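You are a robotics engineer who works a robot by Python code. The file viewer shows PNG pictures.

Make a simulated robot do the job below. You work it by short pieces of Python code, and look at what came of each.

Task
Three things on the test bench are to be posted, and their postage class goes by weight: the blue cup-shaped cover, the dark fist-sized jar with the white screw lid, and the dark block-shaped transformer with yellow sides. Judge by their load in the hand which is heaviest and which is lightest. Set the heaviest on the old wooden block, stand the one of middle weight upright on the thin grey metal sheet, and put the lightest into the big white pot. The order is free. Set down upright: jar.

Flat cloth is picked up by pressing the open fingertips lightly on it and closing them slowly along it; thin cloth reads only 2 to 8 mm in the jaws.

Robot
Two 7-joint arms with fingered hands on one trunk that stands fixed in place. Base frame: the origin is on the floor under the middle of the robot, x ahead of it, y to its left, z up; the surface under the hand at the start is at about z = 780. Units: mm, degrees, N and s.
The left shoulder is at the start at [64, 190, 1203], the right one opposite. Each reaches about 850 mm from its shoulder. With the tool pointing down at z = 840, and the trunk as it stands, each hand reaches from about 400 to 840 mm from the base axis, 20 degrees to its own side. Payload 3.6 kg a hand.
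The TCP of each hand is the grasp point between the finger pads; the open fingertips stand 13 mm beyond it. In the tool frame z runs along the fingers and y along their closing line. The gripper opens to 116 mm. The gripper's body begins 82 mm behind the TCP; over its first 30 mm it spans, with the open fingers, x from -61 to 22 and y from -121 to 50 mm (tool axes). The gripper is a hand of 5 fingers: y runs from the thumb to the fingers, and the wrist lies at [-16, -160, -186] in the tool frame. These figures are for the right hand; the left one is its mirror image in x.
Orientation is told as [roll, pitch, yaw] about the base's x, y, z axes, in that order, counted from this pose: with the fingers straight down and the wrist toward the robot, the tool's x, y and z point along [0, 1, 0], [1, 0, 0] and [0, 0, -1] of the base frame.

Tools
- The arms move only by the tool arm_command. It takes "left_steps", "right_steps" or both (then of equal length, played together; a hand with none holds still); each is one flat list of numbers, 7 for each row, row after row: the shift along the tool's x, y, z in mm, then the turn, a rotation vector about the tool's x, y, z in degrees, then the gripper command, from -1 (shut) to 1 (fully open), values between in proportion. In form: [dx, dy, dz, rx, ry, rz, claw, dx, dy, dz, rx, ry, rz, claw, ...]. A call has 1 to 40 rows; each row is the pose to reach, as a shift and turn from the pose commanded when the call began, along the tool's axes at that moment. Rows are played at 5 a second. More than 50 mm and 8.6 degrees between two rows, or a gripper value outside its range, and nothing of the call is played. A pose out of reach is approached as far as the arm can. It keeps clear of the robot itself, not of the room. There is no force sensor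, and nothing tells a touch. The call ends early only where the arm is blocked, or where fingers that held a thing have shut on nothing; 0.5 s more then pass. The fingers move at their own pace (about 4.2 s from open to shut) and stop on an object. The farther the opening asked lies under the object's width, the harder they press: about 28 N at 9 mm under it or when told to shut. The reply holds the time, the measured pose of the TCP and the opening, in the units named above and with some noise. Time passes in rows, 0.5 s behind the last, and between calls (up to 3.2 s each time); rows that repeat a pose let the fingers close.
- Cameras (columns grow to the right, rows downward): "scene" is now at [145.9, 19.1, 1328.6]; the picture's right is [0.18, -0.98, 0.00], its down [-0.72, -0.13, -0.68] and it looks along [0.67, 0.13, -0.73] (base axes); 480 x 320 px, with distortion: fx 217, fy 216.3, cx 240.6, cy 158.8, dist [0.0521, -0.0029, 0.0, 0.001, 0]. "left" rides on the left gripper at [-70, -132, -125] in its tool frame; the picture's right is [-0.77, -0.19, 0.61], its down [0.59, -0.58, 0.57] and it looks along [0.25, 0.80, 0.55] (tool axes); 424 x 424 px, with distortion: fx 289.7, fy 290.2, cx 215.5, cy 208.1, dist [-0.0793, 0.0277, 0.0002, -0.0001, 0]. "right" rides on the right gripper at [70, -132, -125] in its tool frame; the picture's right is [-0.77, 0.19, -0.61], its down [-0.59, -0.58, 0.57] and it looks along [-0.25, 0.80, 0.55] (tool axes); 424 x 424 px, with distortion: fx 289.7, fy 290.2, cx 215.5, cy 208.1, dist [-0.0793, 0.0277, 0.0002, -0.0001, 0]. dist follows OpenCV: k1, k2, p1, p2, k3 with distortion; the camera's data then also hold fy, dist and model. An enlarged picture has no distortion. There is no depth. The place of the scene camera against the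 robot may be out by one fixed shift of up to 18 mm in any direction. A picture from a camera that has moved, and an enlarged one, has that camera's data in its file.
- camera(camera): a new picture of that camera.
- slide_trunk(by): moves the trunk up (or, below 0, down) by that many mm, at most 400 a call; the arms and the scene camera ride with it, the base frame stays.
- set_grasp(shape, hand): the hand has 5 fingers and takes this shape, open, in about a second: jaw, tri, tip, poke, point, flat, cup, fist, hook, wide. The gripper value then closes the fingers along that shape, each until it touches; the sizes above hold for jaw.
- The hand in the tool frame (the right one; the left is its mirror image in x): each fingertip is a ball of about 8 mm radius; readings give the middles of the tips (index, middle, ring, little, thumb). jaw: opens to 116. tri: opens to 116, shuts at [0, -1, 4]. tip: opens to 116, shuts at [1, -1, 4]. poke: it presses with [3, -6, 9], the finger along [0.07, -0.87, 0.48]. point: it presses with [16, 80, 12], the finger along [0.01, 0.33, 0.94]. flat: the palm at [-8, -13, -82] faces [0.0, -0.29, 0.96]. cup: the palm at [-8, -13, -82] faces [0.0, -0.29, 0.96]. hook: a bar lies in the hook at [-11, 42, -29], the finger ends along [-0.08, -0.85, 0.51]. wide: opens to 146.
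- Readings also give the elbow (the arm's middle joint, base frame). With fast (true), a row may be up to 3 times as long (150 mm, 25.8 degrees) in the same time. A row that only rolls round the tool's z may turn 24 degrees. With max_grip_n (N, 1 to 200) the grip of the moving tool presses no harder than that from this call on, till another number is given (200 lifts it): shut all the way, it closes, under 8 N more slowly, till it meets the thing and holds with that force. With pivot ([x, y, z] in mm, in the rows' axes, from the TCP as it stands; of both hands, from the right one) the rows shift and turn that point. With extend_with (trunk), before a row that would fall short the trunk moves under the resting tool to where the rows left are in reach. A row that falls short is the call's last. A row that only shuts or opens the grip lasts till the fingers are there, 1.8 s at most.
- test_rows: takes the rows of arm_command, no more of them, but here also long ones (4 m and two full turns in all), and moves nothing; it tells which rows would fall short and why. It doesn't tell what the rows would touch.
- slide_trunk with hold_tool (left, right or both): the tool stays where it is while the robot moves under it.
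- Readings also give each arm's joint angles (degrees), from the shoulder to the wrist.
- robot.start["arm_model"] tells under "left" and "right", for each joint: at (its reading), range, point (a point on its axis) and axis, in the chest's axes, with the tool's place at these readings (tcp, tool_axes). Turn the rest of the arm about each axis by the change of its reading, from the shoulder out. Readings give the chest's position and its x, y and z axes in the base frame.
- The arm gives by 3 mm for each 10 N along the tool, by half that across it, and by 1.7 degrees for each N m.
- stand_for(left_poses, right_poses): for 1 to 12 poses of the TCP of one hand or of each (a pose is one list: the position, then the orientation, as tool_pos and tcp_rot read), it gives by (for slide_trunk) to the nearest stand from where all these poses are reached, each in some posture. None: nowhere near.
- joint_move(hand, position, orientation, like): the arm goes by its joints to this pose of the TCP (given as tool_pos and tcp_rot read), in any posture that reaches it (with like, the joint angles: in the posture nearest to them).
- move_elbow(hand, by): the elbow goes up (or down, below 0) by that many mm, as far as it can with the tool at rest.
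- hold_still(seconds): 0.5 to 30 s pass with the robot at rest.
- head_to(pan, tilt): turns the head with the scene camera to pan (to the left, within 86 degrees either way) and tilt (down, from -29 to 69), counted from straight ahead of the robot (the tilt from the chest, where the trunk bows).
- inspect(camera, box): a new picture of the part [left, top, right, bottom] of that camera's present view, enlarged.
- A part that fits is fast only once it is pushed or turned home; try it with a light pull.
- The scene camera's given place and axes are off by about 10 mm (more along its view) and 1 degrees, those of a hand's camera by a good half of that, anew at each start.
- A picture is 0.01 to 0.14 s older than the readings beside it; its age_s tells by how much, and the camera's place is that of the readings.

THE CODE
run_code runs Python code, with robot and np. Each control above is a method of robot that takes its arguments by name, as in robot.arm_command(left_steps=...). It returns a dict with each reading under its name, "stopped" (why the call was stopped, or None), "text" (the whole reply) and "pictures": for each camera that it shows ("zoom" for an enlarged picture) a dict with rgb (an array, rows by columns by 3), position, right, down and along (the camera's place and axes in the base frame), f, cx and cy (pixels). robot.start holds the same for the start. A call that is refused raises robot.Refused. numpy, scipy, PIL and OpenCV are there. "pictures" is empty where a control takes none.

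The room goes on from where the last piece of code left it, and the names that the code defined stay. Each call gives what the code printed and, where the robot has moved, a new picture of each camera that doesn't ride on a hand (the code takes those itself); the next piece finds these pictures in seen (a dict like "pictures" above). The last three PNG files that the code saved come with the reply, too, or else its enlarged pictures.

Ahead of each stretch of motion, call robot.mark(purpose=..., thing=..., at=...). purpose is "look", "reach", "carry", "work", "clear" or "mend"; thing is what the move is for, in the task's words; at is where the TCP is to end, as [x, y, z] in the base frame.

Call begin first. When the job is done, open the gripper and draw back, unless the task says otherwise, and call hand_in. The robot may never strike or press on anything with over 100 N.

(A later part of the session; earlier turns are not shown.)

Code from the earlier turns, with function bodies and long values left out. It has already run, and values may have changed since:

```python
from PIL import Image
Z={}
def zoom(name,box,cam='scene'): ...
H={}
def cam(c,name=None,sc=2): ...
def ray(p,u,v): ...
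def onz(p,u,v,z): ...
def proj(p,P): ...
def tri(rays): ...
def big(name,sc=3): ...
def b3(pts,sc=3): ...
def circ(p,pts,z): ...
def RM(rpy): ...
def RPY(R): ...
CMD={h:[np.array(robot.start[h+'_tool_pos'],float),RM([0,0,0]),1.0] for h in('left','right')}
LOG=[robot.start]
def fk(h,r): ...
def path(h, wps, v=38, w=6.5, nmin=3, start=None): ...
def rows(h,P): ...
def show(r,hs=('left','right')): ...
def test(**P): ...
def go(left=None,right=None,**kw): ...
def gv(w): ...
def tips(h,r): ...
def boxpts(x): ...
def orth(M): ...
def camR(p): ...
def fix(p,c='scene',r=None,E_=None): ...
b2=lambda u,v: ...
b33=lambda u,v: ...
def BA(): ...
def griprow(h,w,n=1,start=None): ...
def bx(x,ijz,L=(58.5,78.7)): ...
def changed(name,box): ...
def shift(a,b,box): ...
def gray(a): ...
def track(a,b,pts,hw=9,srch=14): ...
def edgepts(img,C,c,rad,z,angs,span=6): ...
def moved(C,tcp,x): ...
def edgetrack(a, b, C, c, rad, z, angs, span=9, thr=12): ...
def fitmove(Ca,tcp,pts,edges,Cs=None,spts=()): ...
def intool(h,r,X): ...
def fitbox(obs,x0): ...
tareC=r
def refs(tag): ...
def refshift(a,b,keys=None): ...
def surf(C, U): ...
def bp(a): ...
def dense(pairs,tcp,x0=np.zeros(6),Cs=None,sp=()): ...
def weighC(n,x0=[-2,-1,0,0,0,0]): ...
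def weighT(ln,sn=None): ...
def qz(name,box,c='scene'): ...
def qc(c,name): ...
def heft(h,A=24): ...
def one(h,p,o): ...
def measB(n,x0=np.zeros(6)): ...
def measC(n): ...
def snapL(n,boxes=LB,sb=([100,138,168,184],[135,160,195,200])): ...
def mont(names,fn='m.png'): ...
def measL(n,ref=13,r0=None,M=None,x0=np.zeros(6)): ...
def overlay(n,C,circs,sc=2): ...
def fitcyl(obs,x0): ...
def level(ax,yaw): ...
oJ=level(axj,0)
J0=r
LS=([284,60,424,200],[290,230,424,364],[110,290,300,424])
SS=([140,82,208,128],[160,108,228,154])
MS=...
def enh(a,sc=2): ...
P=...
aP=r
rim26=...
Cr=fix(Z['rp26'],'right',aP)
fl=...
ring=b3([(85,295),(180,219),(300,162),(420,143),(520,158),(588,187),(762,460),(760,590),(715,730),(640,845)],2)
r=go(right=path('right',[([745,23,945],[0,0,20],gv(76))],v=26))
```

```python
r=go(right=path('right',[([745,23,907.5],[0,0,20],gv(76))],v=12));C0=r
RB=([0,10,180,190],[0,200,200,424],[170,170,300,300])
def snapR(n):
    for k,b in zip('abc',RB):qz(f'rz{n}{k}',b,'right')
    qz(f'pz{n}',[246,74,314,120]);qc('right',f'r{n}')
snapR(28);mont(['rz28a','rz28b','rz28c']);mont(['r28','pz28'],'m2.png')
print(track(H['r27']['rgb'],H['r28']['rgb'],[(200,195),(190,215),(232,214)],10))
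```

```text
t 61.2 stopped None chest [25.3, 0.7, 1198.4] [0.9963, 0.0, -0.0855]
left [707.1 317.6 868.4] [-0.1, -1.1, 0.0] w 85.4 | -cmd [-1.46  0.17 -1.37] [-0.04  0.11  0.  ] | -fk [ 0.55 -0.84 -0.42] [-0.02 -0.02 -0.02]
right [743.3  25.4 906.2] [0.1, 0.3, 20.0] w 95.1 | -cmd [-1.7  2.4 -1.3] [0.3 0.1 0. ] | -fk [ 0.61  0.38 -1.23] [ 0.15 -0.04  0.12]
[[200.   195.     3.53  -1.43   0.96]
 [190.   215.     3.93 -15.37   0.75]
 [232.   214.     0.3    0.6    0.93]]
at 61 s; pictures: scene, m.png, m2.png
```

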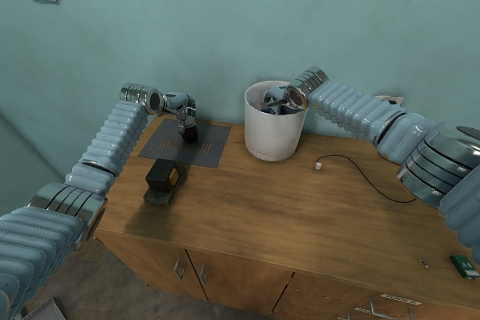

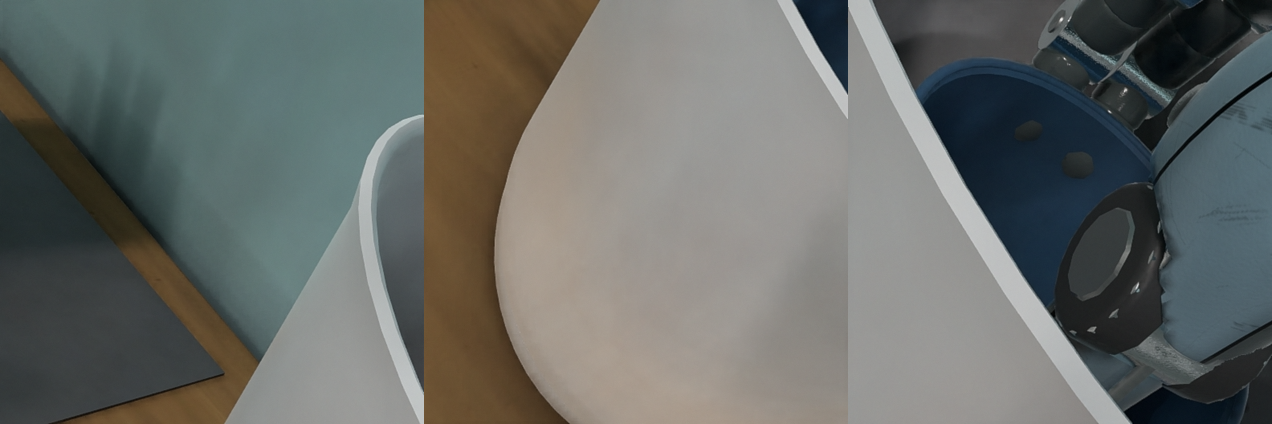

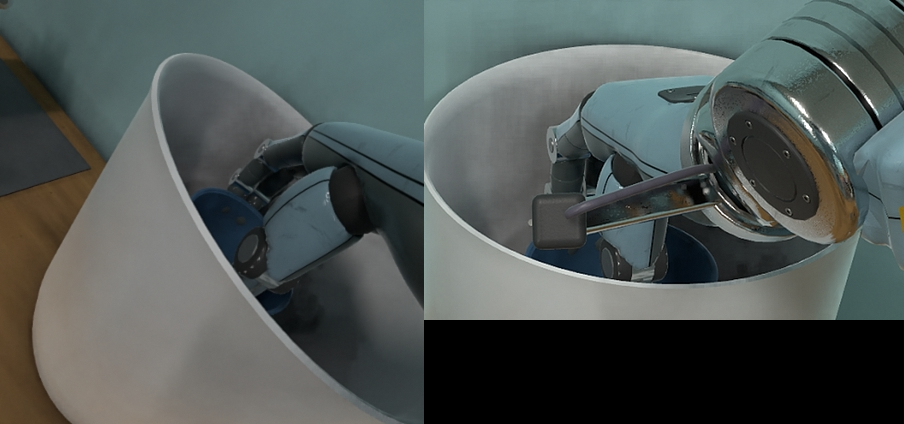

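```python
def covermove(n):
    s=shift(Z['rz28c']['rgb'],Z[f'rz{n}c']['rgb'],(88,48,180,100))
    t=track(Z['pz28']['rgb'],Z[f'pz{n}']['rgb'],[(282,255),(135,222),(60,75),(368,165)],14,12)
    rimm=shift(Z['rz28a']['rgb'],Z[f'rz{n}a']['rgb'],(345,100,412,230));sh=shift(Z['rz28a']['rgb'],Z[f'rz{n}a']['rgb'],(150,320,235,400))
    print('cover in hand',s,'| pot rim',rimm,'sheet',sh,'\n',t[:,2:].ravel());return s
robot.mark(purpose='work',thing='the blue cup-shaped cover (judging its load in the hand)',at=[744,24,907])
for i,F in enumerate((6,3,1.5,1)):
    n=29+i
    r=robot.arm_command(right_steps=rows('right',griprow('right',76,2)),max_grip_n=F);LOG.append(r);show(r,['right']);snapR(n);print('F',F,r['right_fingertips'])
    s=covermove(n)
    if s[1]>6 or r['stopped']:break
mont(['rz28c']+[f'rz{k}c' for k in range(29,n+1)][-3:])
```

```text
t 62.1 stopped None chest [25.3, 0.7, 1198.4] [0.9963, 0.0, -0.0855]
right [743.2  25.6 906.4] [0.1, 0.3, 20.0] w 95.6 | -cmd [-1.8  2.6 -1.1] [0.3 0.1 0. ] | -fk [ 0.51  0.52 -1.05] [ 0.15 -0.11  0.05]
F 6 [[7.8, 54.2, 4.6], [-8.3, 56.4, 4.9], [-27.3, 50.7, 0.2], [-44.0, 50.6, -17.6], [0.1, -56.9, 4.4]]
cover in hand [-1.43  2.3   1.  ] | pot rim [0.85 1.89 1.  ] sheet [0.47 0.76 1.  ] 
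 [-0.02 -0.42  0.99 -0.29 -0.34  0.99  0.11 -0.01  1.   -0.43 -0.2   0.98]
t 62.7 stopped None chest [25.3, 0.7, 1198.4] [0.9963, 0.0, -0.0855]
right [743.2  25.5 906.4] [0.1, 0.3, 20.0] w 95.6 | -cmd [-1.8  2.5 -1.1] [0.3 0.1 0. ] | -fk [ 0.51  0.42 -1.05] [ 0.15 -0.11  0.05]
F 3 [[9.0, 54.8, 4.5], [-10.4, 56.6, 3.8], [-27.3, 51.5, -1.4], [-44.0, 50.6, -17.6], [-0.7, -57.2, 3.1]]
cover in hand [-1.3   0.41  1.  ] | pot rim [0.56 1.58 1.  ] sheet [0.33 0.66 1.  ] 
 [-0.4  -0.65  0.98 -0.26 -0.23  0.99  0.04  0.02  1.   -0.3  -0.14  0.98]
t 63.5 stopped None chest [25.3, 0.7, 1198.4] [0.9963, 0.0, -0.0855]
right [743.2  25.6 906.4] [0.1, 0.3, 20.0] w 95.0 | -cmd [-1.8  2.6 -1.1] [0.3 0.1 0. ] | -fk [ 0.51  0.52 -1.05] [ 0.15 -0.11  0.05]
F 1.5 [[9.5, 55.2, 3.7], [-10.4, 56.6, 3.8], [-27.7, 51.9, -1.1], [-44.0, 50.6, -17.6], [0.2, -58.6, 3.8]]
cover in hand [0.22 0.26 1.  ] | pot rim [0.67 1.77 1.  ] sheet [0.36 0.75 1.  ] 
 [-0.1  -0.07  0.99 -0.23 -0.28  0.99 -0.08  0.09  1.   -0.37 -0.2   0.98]
t 64.0 stopped None chest [25.3, 0.7, 1198.4] [0.9963, 0.0, -0.0855]
right [743.2  25.6 906.4] [0.1, 0.3, 20.0] w 95.2 | -cmd [-1.8  2.6 -1.1] [0.3 0.1 0. ] | -fk [ 0.51  0.52 -1.05] [ 0.15 -0.11  0.05]
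F 1 [[9.5, 55.2, 3.7], [-10.4, 56.6, 3.8], [-27.7, 51.9, -1.1], [-44.0, 50.6, -17.6], [0.5, -57.3, 3.0]]
cover in hand [ 0.41 -0.44  1.  ] | pot rim [0.79 1.76 1.  ] sheet [0.48 0.74 1.  ] 
 [-0.43 -0.61  0.99 -0.27 -0.31  0.99 -0.01  0.01  1.   -0.46 -0.21  0.98]
at 64 s; pictures: scene, m.png
```

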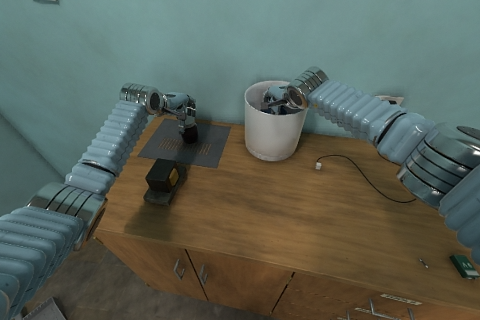

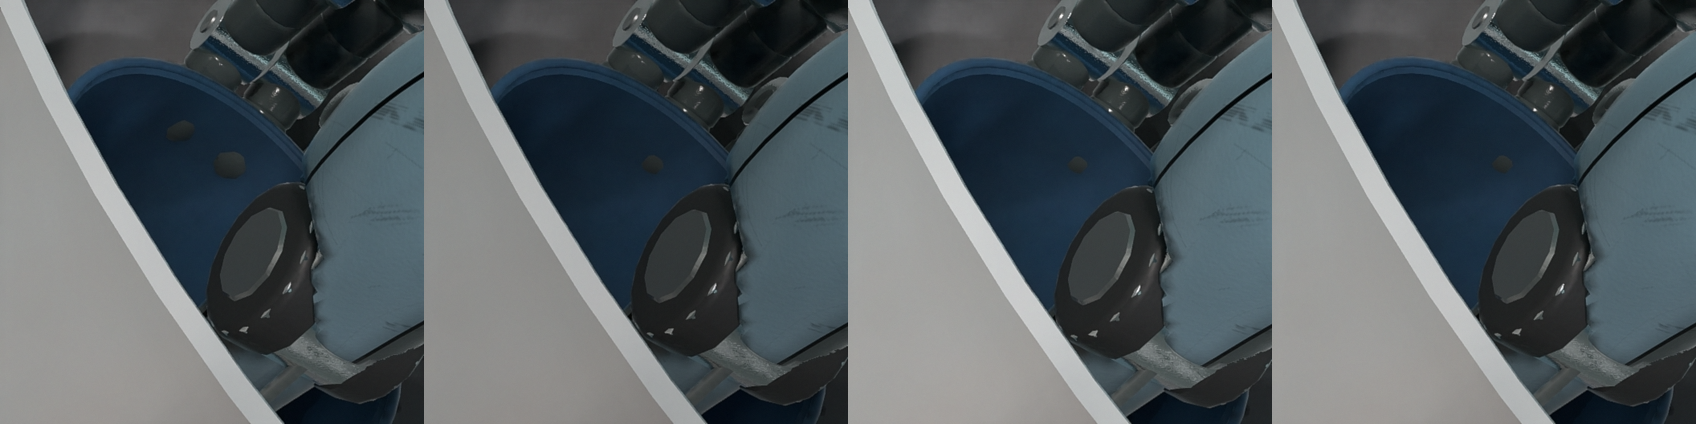

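```python
robot.mark(purpose='clear',thing='the blue cup-shaped cover',at=[744,24,907])
r=go(right=griprow('right',108));snapR(33);covermove(33);print(r['right_fingertips'])
mont(['rz32c','rz33c','pz33'])
```

```text
t 65.7 stopped None chest [25.2, 0.7, 1198.4] [0.9963, 0.0, -0.0854]
left [707.  317.6 868.5] [-0.1, -1.1, 0.0] w 85.4 | -cmd [-1.56  0.17 -1.27] [-0.04  0.11  0.  ] | -fk [ 0.52 -0.84 -0.39] [-0.01 -0.02 -0.02]
right [743.2  25.5 906.7] [0.1, 0.3, 20.0] w 106.6 | -cmd [-1.8  2.5 -0.8] [0.3 0.1 0. ] | -fk [ 0.76  0.73 -0.58] [ 0.08 -0.07  0.01]
cover in hand [-13.3   14.42   0.96] | pot rim [-0.15  2.69  1.  ] sheet [0.09 0.93 1.  ] 
 [-4.57  9.67  0.96 -0.12 -0.92  0.98  0.05  0.07  1.   -0.18 -0.57  0.97]
[[8.5, 59.9, 5.0], [-10.6, 62.3, 3.9], [-28.1, 63.1, -0.6], [-44.4, 65.4, -18.8], [0.3, -62.4, 4.5]]
at 66 s; pictures: scene, m.png
```

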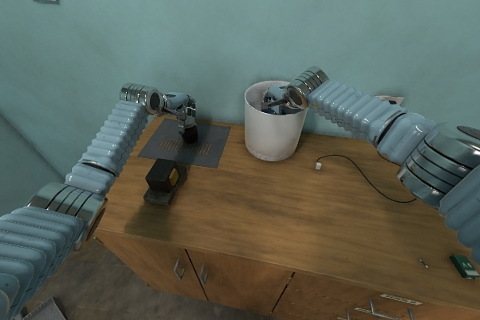

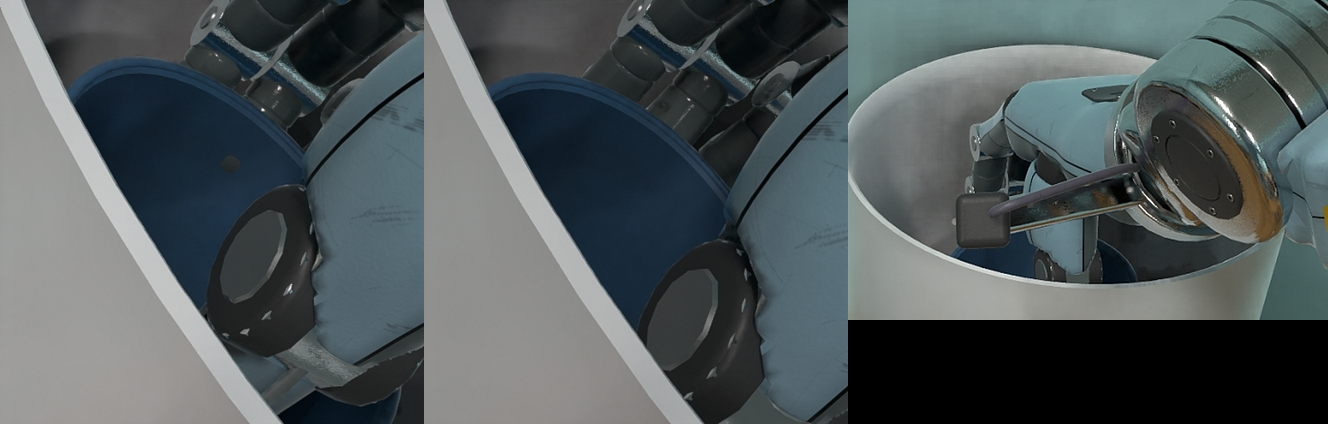

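```python
snapL(34,LS,SS);measL(34,23,J0,MS)
print(track(Z['oz25']['rgb'],Z['oz34']['rgb'],[(234,113),(255,120),(335,262)],12,20))
robot.mark(purpose='work',thing='the dark fist-sized jar with the white screw lid (judging its load in the hand)',at=[707,317,871])
p0=CMD['left'][0].copy()
P=path('left',[(p0+[0,-1.5,-3],oJ,gv(70))],nmin=2)
r=go(left=P+griprow('left',42,1,P[-1]),max_grip_n=8);snapL(35,LS,SS);measL(35,23,J0,MS,[0,-1.5,-3,0,0,0]);print(r['left_fingertips'])
print(track(Z['oz34']['rgb'],Z['oz35']['rgb'],[(234,113),(255,120),(268,212),(335,262)],12,20))
if 48<r['left_gripper_width']<57:
    r=go(left=path('left',[(p0+[0,-1.5,2.5],oJ,gv(42))]));snapL(36,LS,SS);measL(36,23,J0,MS,[0,-1.5,2,0,0,0])
    print(track(Z['oz34']['rgb'],Z['oz36']['rgb'],[(234,113),(255,120),(268,212),(335,262)],12,20))
    mont(['oz34','oz35','oz36'])
```

```text
move [-0.01 -0.01  0.04  0.02 -0.05  0.  ] sd [0. 0. 0. 0. 0. 0.] rms 1.27
[[234.   113.     0.19  -0.12   0.99]
 [255.   120.     0.52   0.42   1.  ]
 [335.   262.     0.15   0.38   0.98]]
t 68.7 stopped None chest [25.2, 0.6, 1198.4] [0.9963, -0.0001, -0.0855]
left [708.  315.5 866.1] [-0.1, -1.1, 0.0] w 52.5 | -cmd [-0.56 -0.43 -0.67] [-0.04  0.11  0.  ] | -fk [ 1.59 -1.11  0.45] [-0.08  0.05  0.07]
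right [743.2  25.5 906.7] [0.1, 0.3, 20.0] w 107.0 | -cmd [-1.8  2.5 -0.8] [0.3 0.1 0. ] | -fk [ 0.78  0.9  -0.5 ] [ 0.07 -0.08  0.  ]
move [ 0.37 -1.91 -2.44  0.03 -0.12 -0.  ] sd [0. 0. 0. 0. 0. 0.] rms 1.25
[[-8.3, 34.1, 4.5], [9.8, 36.5, 5.1], [27.5, 31.0, -1.4], [44.4, 32.5, -16.1], [0.1, -32.1, 5.3]]
[[234.   113.    -2.43   3.1    0.96]
 [255.   120.    -1.64   2.89   0.99]
 [268.   212.    -1.83   2.43   1.  ]
 [335.   262.    -0.16  -0.     0.97]]
t 69.7 stopped None chest [25.5, 0.8, 1198.4] [0.9963, 0.0001, -0.0856]
left [707.3 316.5 871. ] [-0.1, -1.1, 0.0] w 52.3 | -cmd [-1.26  0.57 -1.27] [-0.04  0.11  0.  ] | -fk [ 0.96 -0.52 -0.37] [0.   0.01 0.02]
right [743.3  25.8 906.6] [0.1, 0.2, 20.2] w 107.0 | -cmd [-1.7  2.8 -0.9] [ 0.2  0.1 -0.2] | -fk [ 0.61  0.88 -0.53] [-0.04 -0.07 -0.19]
move [-0.17 -1.75  2.14  0.03 -0.04 -0.  ] sd [0. 0. 0. 0. 0. 0.] rms 1.19
[[234.   113.    -4.12  -3.42   0.96]
 [255.   120.    -2.68  -3.69   1.  ]
 [268.   212.    -0.36  -2.39   0.99]
 [335.   262.     0.06   0.14   0.98]]
at 70 s; pictures: scene, m.png
```

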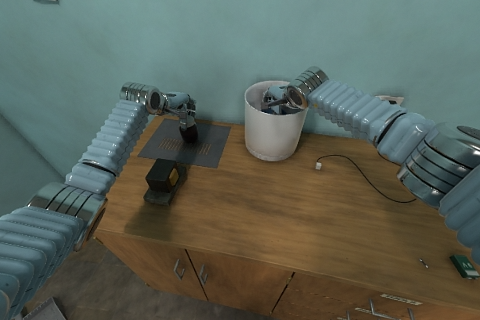

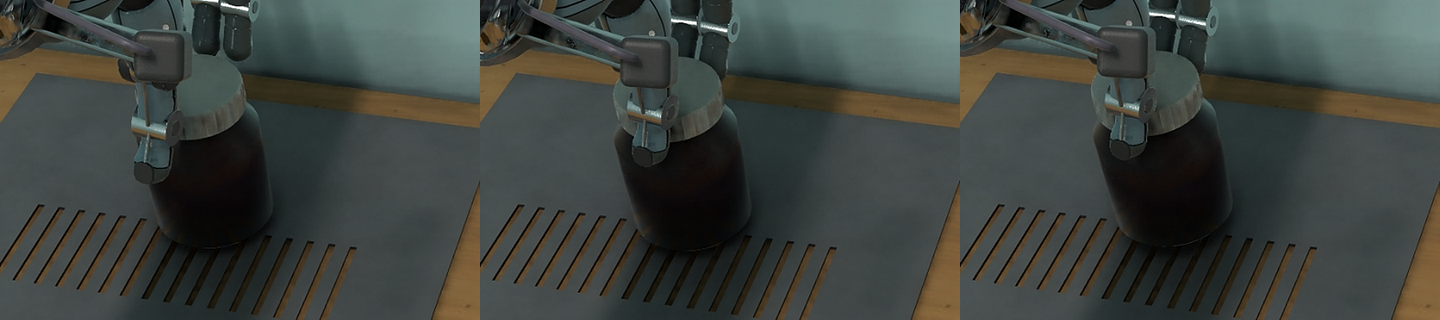

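```python
for i,F in enumerate((3,1.5,1)):
    n=37+i
    r=robot.arm_command(left_steps=rows('left',griprow('left',42,2)),max_grip_n=F);LOG.append(r);show(r,['left']);snapL(n,LS,SS);print('F',F)
    measL(n,23,J0,MS,[0,-1.7,2.3,0,0,0])
    t=track(Z['oz36']['rgb'],Z[f'oz{n}']['rgb'],[(230,110),(252,116),(268,210),(335,262)],12,20);print(t)
    if np.nanmean(t[:3,3])>3 or r['stopped']:break
mont(['oz36',f'oz{n}'])
```

```text
t 70.5 stopped None chest [25.4, 0.7, 1198.4] [0.9963, 0.0, -0.0856]
left [707.4 316.5 871. ] [-0.1, -1.1, 0.0] w 53.6 | -cmd [-1.16  0.57 -1.27] [-0.04  0.11  0.  ] | -fk [ 1.31 -0.71  0.3 ] [-0.09  0.02  0.06]
F 3
move [-0.11 -1.74  2.18  0.02 -0.03  0.01] sd [0. 0. 0. 0. 0. 0.] rms 1.17
[[230.   110.    -0.45   0.55   0.97]
 [252.   116.    -0.69   1.32   0.99]
 [268.   210.    -3.46  -0.43   0.99]
 [335.   262.    -0.11  -0.06   0.97]]
t 71.3 stopped None chest [25.4, 0.7, 1198.4] [0.9963, 0.0, -0.0856]
left [707.4 316.4 870.9] [-0.1, -1.1, 0.0] w 54.0 | -cmd [-1.16  0.47 -1.37] [-0.04  0.11  0.  ] | -fk [ 1.31 -0.81  0.2 ] [-0.09  0.02  0.06]
F 1.5
move [-0.14 -1.84  2.09  0.02 -0.03 -0.01] sd [0. 0. 0. 0. 0. 0.] rms 1.2
[[230.   110.    -0.05  -0.3    0.98]
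 [252.   116.     0.91  -1.57   0.99]
 [268.   210.     4.24  -2.45   1.  ]
 [335.   262.    -0.21   0.1    0.97]]
t 71.9 stopped None chest [25.4, 0.7, 1198.4] [0.9963, 0.0, -0.0856]
left [707.4 316.5 870.9] [-0.1, -1.1, 0.0] w 54.4 | -cmd [-1.16  0.57 -1.37] [-0.04  0.11  0.  ] | -fk [ 1.31 -0.71  0.2 ] [-0.09  0.02  0.06]
F 1
move [-0.14 -1.83  2.09  0.02 -0.03 -0.  ] sd [0. 0. 0. 0. 0. 0.] rms 1.19
[[230.   110.    -0.58   2.35   0.97]
 [252.   116.    -1.27   3.06   0.99]
 [268.   210.    -5.85   1.12   0.99]
 [335.   262.    -0.21   0.12   0.97]]
at 72 s; pictures: scene, m.png
```

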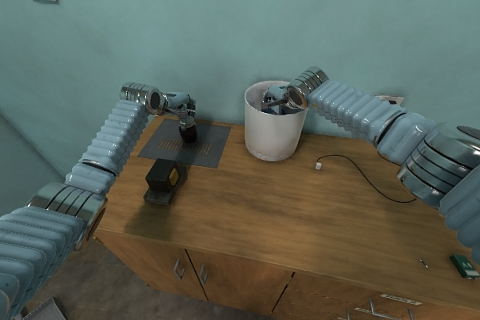

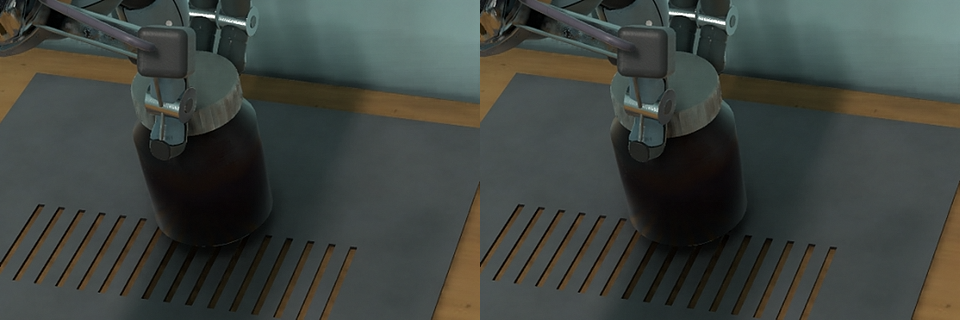

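```python
snapL(40,LS,SS);measL(40,23,J0,MS,[0,-1.7,2.3,0,0,0])
robot.mark(purpose='clear',thing='the dark fist-sized jar with the white screw lid',at=[707,317,871])
r=go(left=griprow('left',72));snapL(41,LS,SS);measL(41,23,J0,MS,[0,-1.7,2.6,0,0,0])
print(track(Z['oz36']['rgb'],Z['oz41']['rgb'],[(230,110),(252,116),(268,210),(335,262)],12,20))
print(track(Z['hz40']['rgb'],Z['hz41']['rgb'],[(220,92),(300,228),(112,135),(180,255)],14))
print(track(Z['hz24']['rgb'],Z['hz25']['rgb'],[(220,95),(300,232),(112,138),(180,255)],14))
mont(['oz40','oz41'])
```

```text
move [-0.13 -1.83  2.09  0.02 -0.03 -0.  ] sd [0. 0. 0. 0. 0. 0.] rms 1.17
t 72.9 stopped None chest [25.3, 0.6, 1198.4] [0.9963, 0.0, -0.0855]
left [708.6 317.1 873.4] [-0.1, -1.1, 0.0] w 72.2 | -cmd [0.04 1.17 1.13] [-0.04  0.11  0.  ] | -fk [ 1.38 -0.1   1.49] [ 0.04 -0.03  0.03]
right [743.2  25.5 906.6] [0.0, 0.2, 20.0] w 107.0 | -cmd [-1.8  2.5 -0.9] [ 0.2 -0.  -0. ] | -fk [ 0.68  0.83 -0.6 ] [-0.03 -0.18  0.01]
move [ 0.59 -1.71  2.59  0.03 -0.02  0.02] sd [0. 0. 0. 0. 0. 0.] rms 1.24
[[230.   110.     1.99   7.17   0.97]
 [252.   116.     1.96   7.78   0.99]
 [268.   210.    -0.92   5.05   0.99]
 [335.   262.    -0.25   0.25   0.97]]
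[[220.    92.     0.    -1.66   1.  ]
 [300.   228.     0.21  -1.58   0.99]
 [112.   135.     0.94  -0.9    0.94]
 [180.   255.     0.15   0.13   1.  ]]
[[220.    95.     0.61   0.35   1.  ]
 [300.   232.     0.68   0.7    0.99]
 [112.   138.    -1.5   -1.09   0.94]
 [180.   255.     0.15   0.12   1.  ]]
at 73 s; pictures: scene, m.png
```

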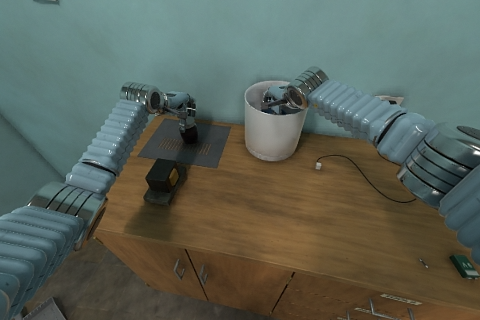

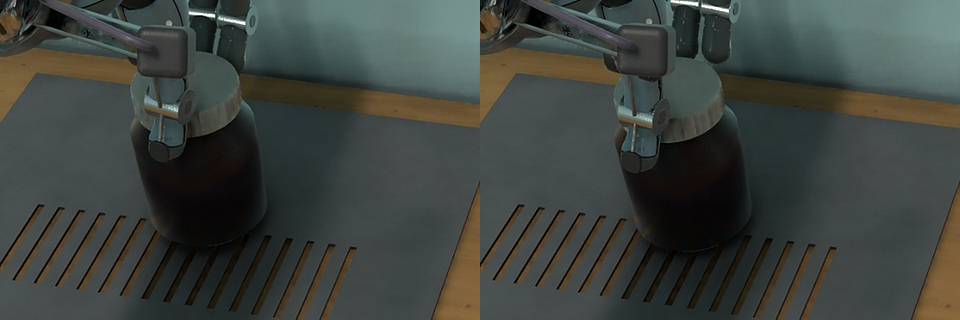

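```python
np.set_printoptions(precision=3)
MR=([[(16,16),(408,16),(408,408),(16,408)]],[[(16,16),(380,16),(408,80),(408,408),(16,408)]],[[(16,16),(25,16),(130,215),(262,408),(16,408)]])
def measR(n,ref=28,x0=np.zeros(6)):
    return dense([(fix(Z[f'rz{ref}{k}'],'right',C0),Z[f'rz{n}{k}']['rgb'],m) for k,m in zip('abc',MR)],C0['right_tool_pos'],x0)
snapR(42)
for n in(29,30,31,32,33,42):measR(n)
print('scene cam, cover');
for a,b in(('pz31','pz32'),('pz32','pz33'),('pz31','pz33')):print(shift(Z[a]['rgb'],Z[b]['rgb'],(10,50,110,130)),shift(Z[a]['rgb'],Z[b]['rgb'],(10,170,90,270)),'hand',shift(Z[a]['rgb'],Z[b]['rgb'],(112,199,160,235)),shift(Z[a]['rgb'],Z[b]['rgb'],(215,72,290,112)))
print('jar')
for a,b in((23,24),(24,25),(38,39),(39,41),(40,41),(35,37)):
    print(a,b,shift(Z[f'oz{a}']['rgb'],Z[f'oz{b}']['rgb'],(290,225,470,310)),shift(Z[f'oz{a}']['rgb'],Z[f'oz{b}']['rgb'],(8,190,125,310)),shift(Z[f'hz{a}']['rgb'],Z[f'hz{b}']['rgb'],(70,245,250,312)))
print('tr',shift(Z['oz16']['rgb'],Z['oz18']['rgb'],(365,12,470,130)))
```

```text
move [-0.15   0.229  0.261  0.014 -0.019  0.032] sd [0.004 0.002 0.006 0.001 0.001 0.001] rms 0.48
move [-0.141  0.159  0.248  0.014 -0.018  0.028] sd [0.004 0.002 0.005 0.001 0.001 0.001] rms 0.46
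move [-0.144  0.193  0.264  0.016 -0.02   0.034] sd [0.004 0.002 0.005 0.001 0.001 0.001] rms 0.46
move [-0.158  0.207  0.257  0.016 -0.018  0.035] sd [0.004 0.003 0.006 0.001 0.001 0.001] rms 0.47
move [-0.158  0.137  0.513  0.01  -0.033  0.034] sd [0.004 0.002 0.005 0.001 0.001 0.001] rms 0.55
move [-0.166  0.141  0.484  0.017 -0.041  0.06 ] sd [0.004 0.002 0.006 0.001 0.001 0.001] rms 0.63
scene cam, cover
[ 0.068 -0.033  0.999] [0.106 0.091 1.   ] hand [0.046 0.032 0.996] [-0.125  0.053  0.998]
[ 0.082 -0.005  0.998] [-0.05  -0.082  0.996] hand [ 0.27  -0.526  0.994] [ 0.183 -0.471  0.996]
[ 0.104 -0.005  0.998] [ 0.023 -0.029  0.997] hand [ 0.263 -0.5    0.994] [ 0.108 -0.443  0.996]
jar
23 24 [ 0.049 -0.002  0.999] [ 0.044 -0.008  0.998] [ 0.04  -0.007  0.999]
24 25 [-0.003  0.054  0.998] [0.034 0.064 0.997] [0.093 0.101 0.999]
38 39 [0.004 0.029 0.998] [0.013 0.019 0.997] [-0.014  0.006  0.999]
39 41 [-0.005  0.024  0.999] [0.01  0.091 0.997] [0.047 0.116 0.999]
40 41 [-0.024  0.001  0.999] [0.011 0.076 0.997] [0.018 0.131 0.999]
35 37 [ 0.189 -0.032  0.997] [ 0.14  -0.119  0.996] [ 0.154 -0.144  0.999]
tr [0.35  0.022 0.998]
at 73 s; pictures: 360_zoom.png, 361_zoom.png, 362_zoom.png
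```

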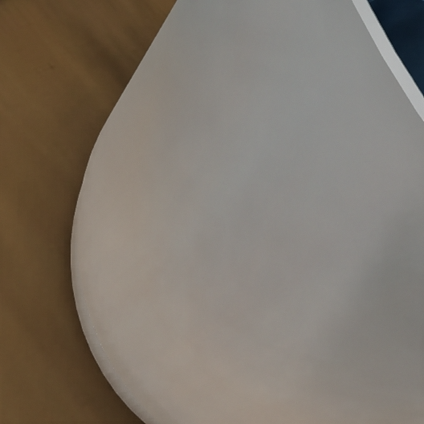

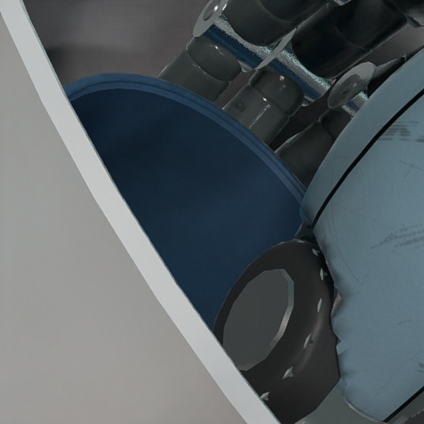

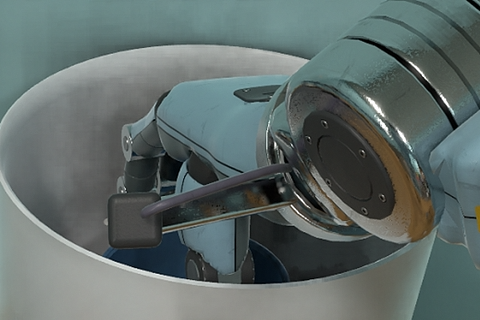

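```python
np.set_printoptions(precision=2)
pl=CMD['left'][0]
PR=path('right',[([745,23,960],[0,0,20],gv(108)),([743,22,1025],[0,0,20],gv(108)),([620,-110,1100],[0,0,10],1)],v=30)
PL=path('left',[(pl+[0,0,25],oJ,gv(86)),(pl+[-4,0,70],oJ,gv(100)),([590,330,1070],[0,0,0],1)],v=30,nmin=len(PR))
test(left=PL,right=PR)
robot.mark(purpose='clear',thing='the blue cup-shaped cover and the jar',at=[620,-110,1100])
r=go(left=PL,right=PR,max_grip_n=200)
zoom('end',[125,70,330,215]);big('end',3);cam('right','rend');cam('left','lend');big('end',3)
print('pot',shift(Z['pot']['rgb'],robot.inspect(camera='scene',box=[225,72,330,168])['pictures']['zoom']['rgb'],(120,170,330,305)))
```

```text
[14, 14] every row is in reach
left fingertips at the last pose, as now bent (base frame): [[632.0, 321.0, 1064.0], [633.0, 340.0, 1064.0], [633.0, 357.0, 1070.0], [634.0, 373.0, 1085.0], [545.0, 330.0, 1064.0]]
right fingertips at the last pose, as now bent (base frame): [[679.0, -89.0, 1095.0], [683.0, -108.0, 1096.0], [686.0, -126.0, 1101.0], [692.0, -141.0, 1118.0], [559.0, -120.0, 1096.0]]
t 76.2 stopped None chest [25.3, 0.6, 1197.9] [0.9963, -0.0001, -0.0858]
left [ 588.7  331.8 1069.9] [0.1, -0.2, 0.1] w 107.1 | -cmd [-1.3  1.8 -0.1] [-0.2  0.1 -0.1] | -fk [1.25 0.26 0.28] [0.02 0.06 0.06]
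right [ 622.8 -109.1 1102.3] [0.0, -0.2, 10.1] w 115.7 | -cmd [2.8 0.9 2.3] [-0.2  0.  -0.1] | -fk [ 1.66 -1.06  0.65] [-0.02 -0.04 -0.06]
end (320, 480, 3) {'position': array([ 146. ,   19.2, 1329. ]), 'right': array([ 0.19, -0.98,  0.  ]), 'down': array([-0.72, -0.14, -0.68]), 'along': array([ 0.67,  0.13, -0.73]), 'f': 480.6, 'cx': 268.3, 'cy': 195.6, 'age_s': 0.031}
rend {'position': array([ 480.3,  -62.7, 1226.7]), 'right': array([ 0.32, -0.72,  0.61]), 'down': array([-0.47, -0.68, -0.56]), 'along': array([ 0.82, -0.11, -0.56]), 'f': 289.7, 'cx': 215.5, 'cy': 208.1, 'fy': 290.2, 'dist': array([-0.08,  0.03,  0.  , -0.  ,  0.  ]), 'model': 'radial', 'age_s': 0.035}
lend {'position': array([ 456. ,  262.2, 1194.3]), 'right': array([-0.18, -0.77, -0.61]), 'down': array([-0.58,  0.59, -0.57]), 'along': array([ 0.8 ,  0.25, -0.55]), 'f': 289.7, 'cx': 215.5, 'cy': 208.1, 'fy': 290.2, 'dist': array([-0.08,  0.03,  0.  , -0.  ,  0.  ]), 'model': 'radial', 'age_s': 0.031}
pot [0.39 0.47 0.99]
at 78 s; pictures: scene, rend.png, lend.png, end_b.png
```

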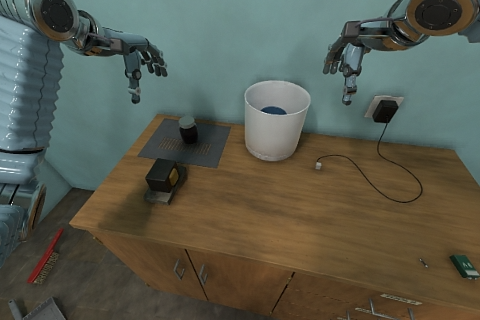

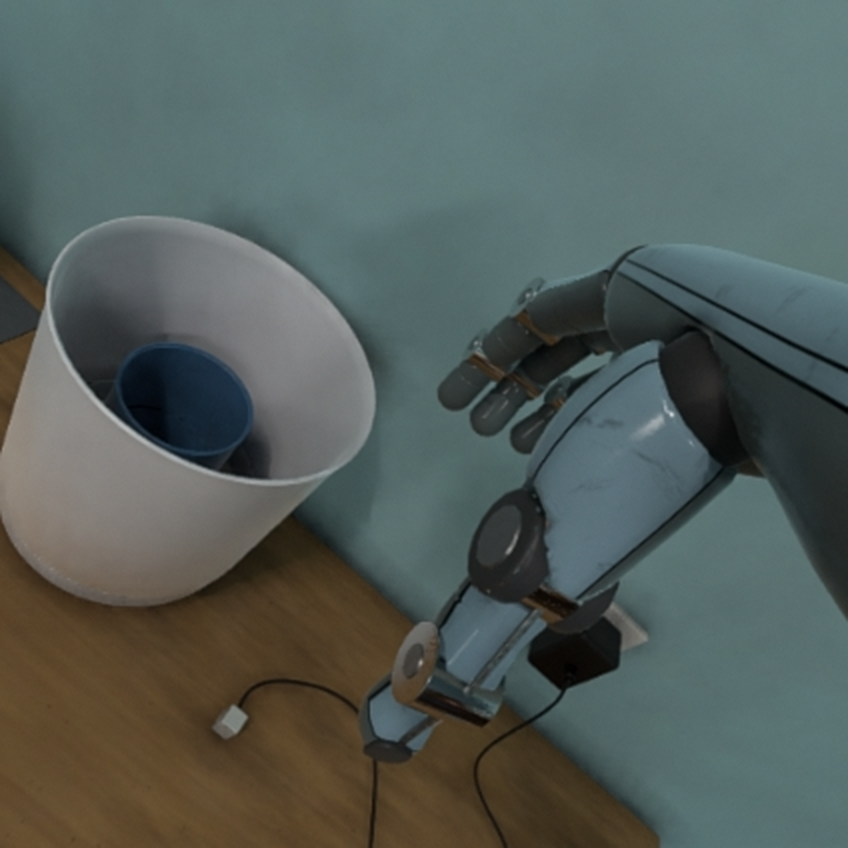

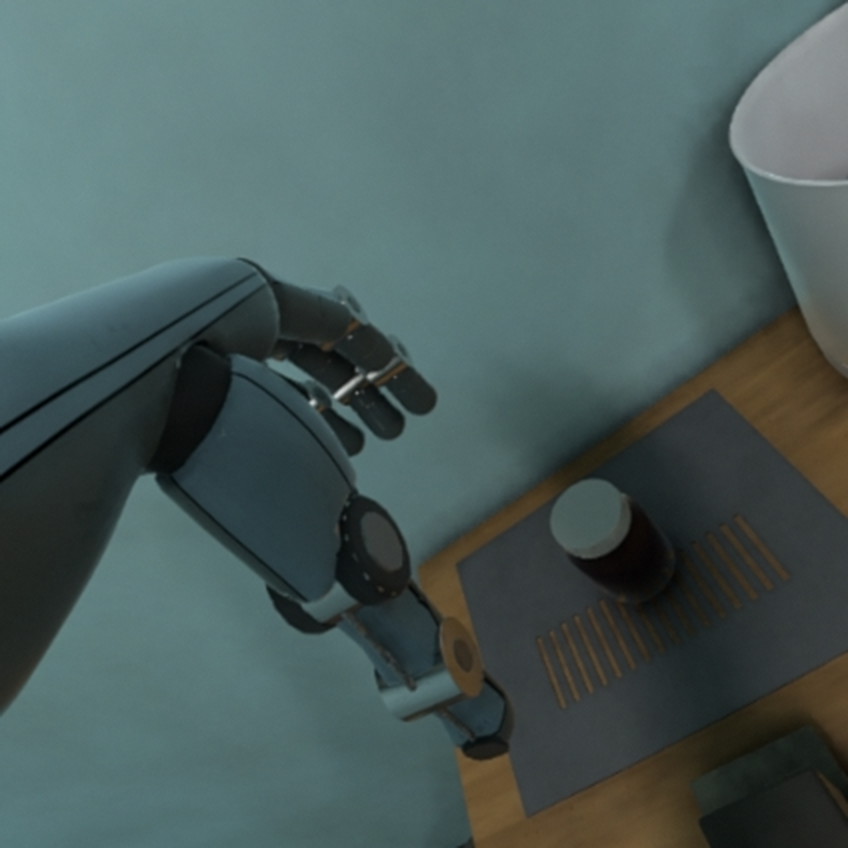

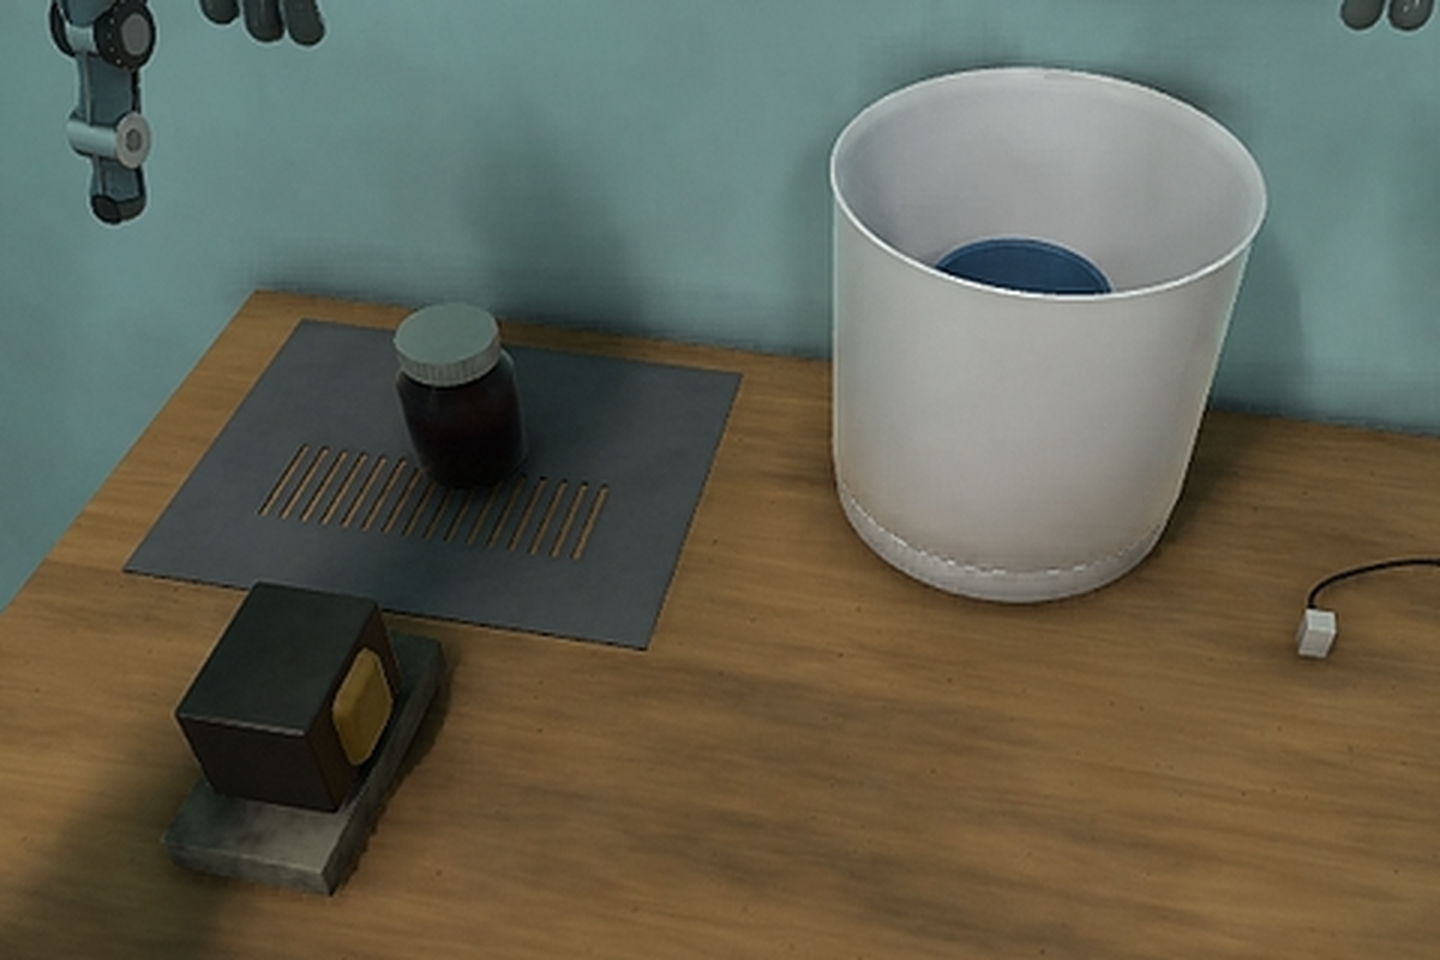

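Request:
hand_in()

```text
Handed in.
```

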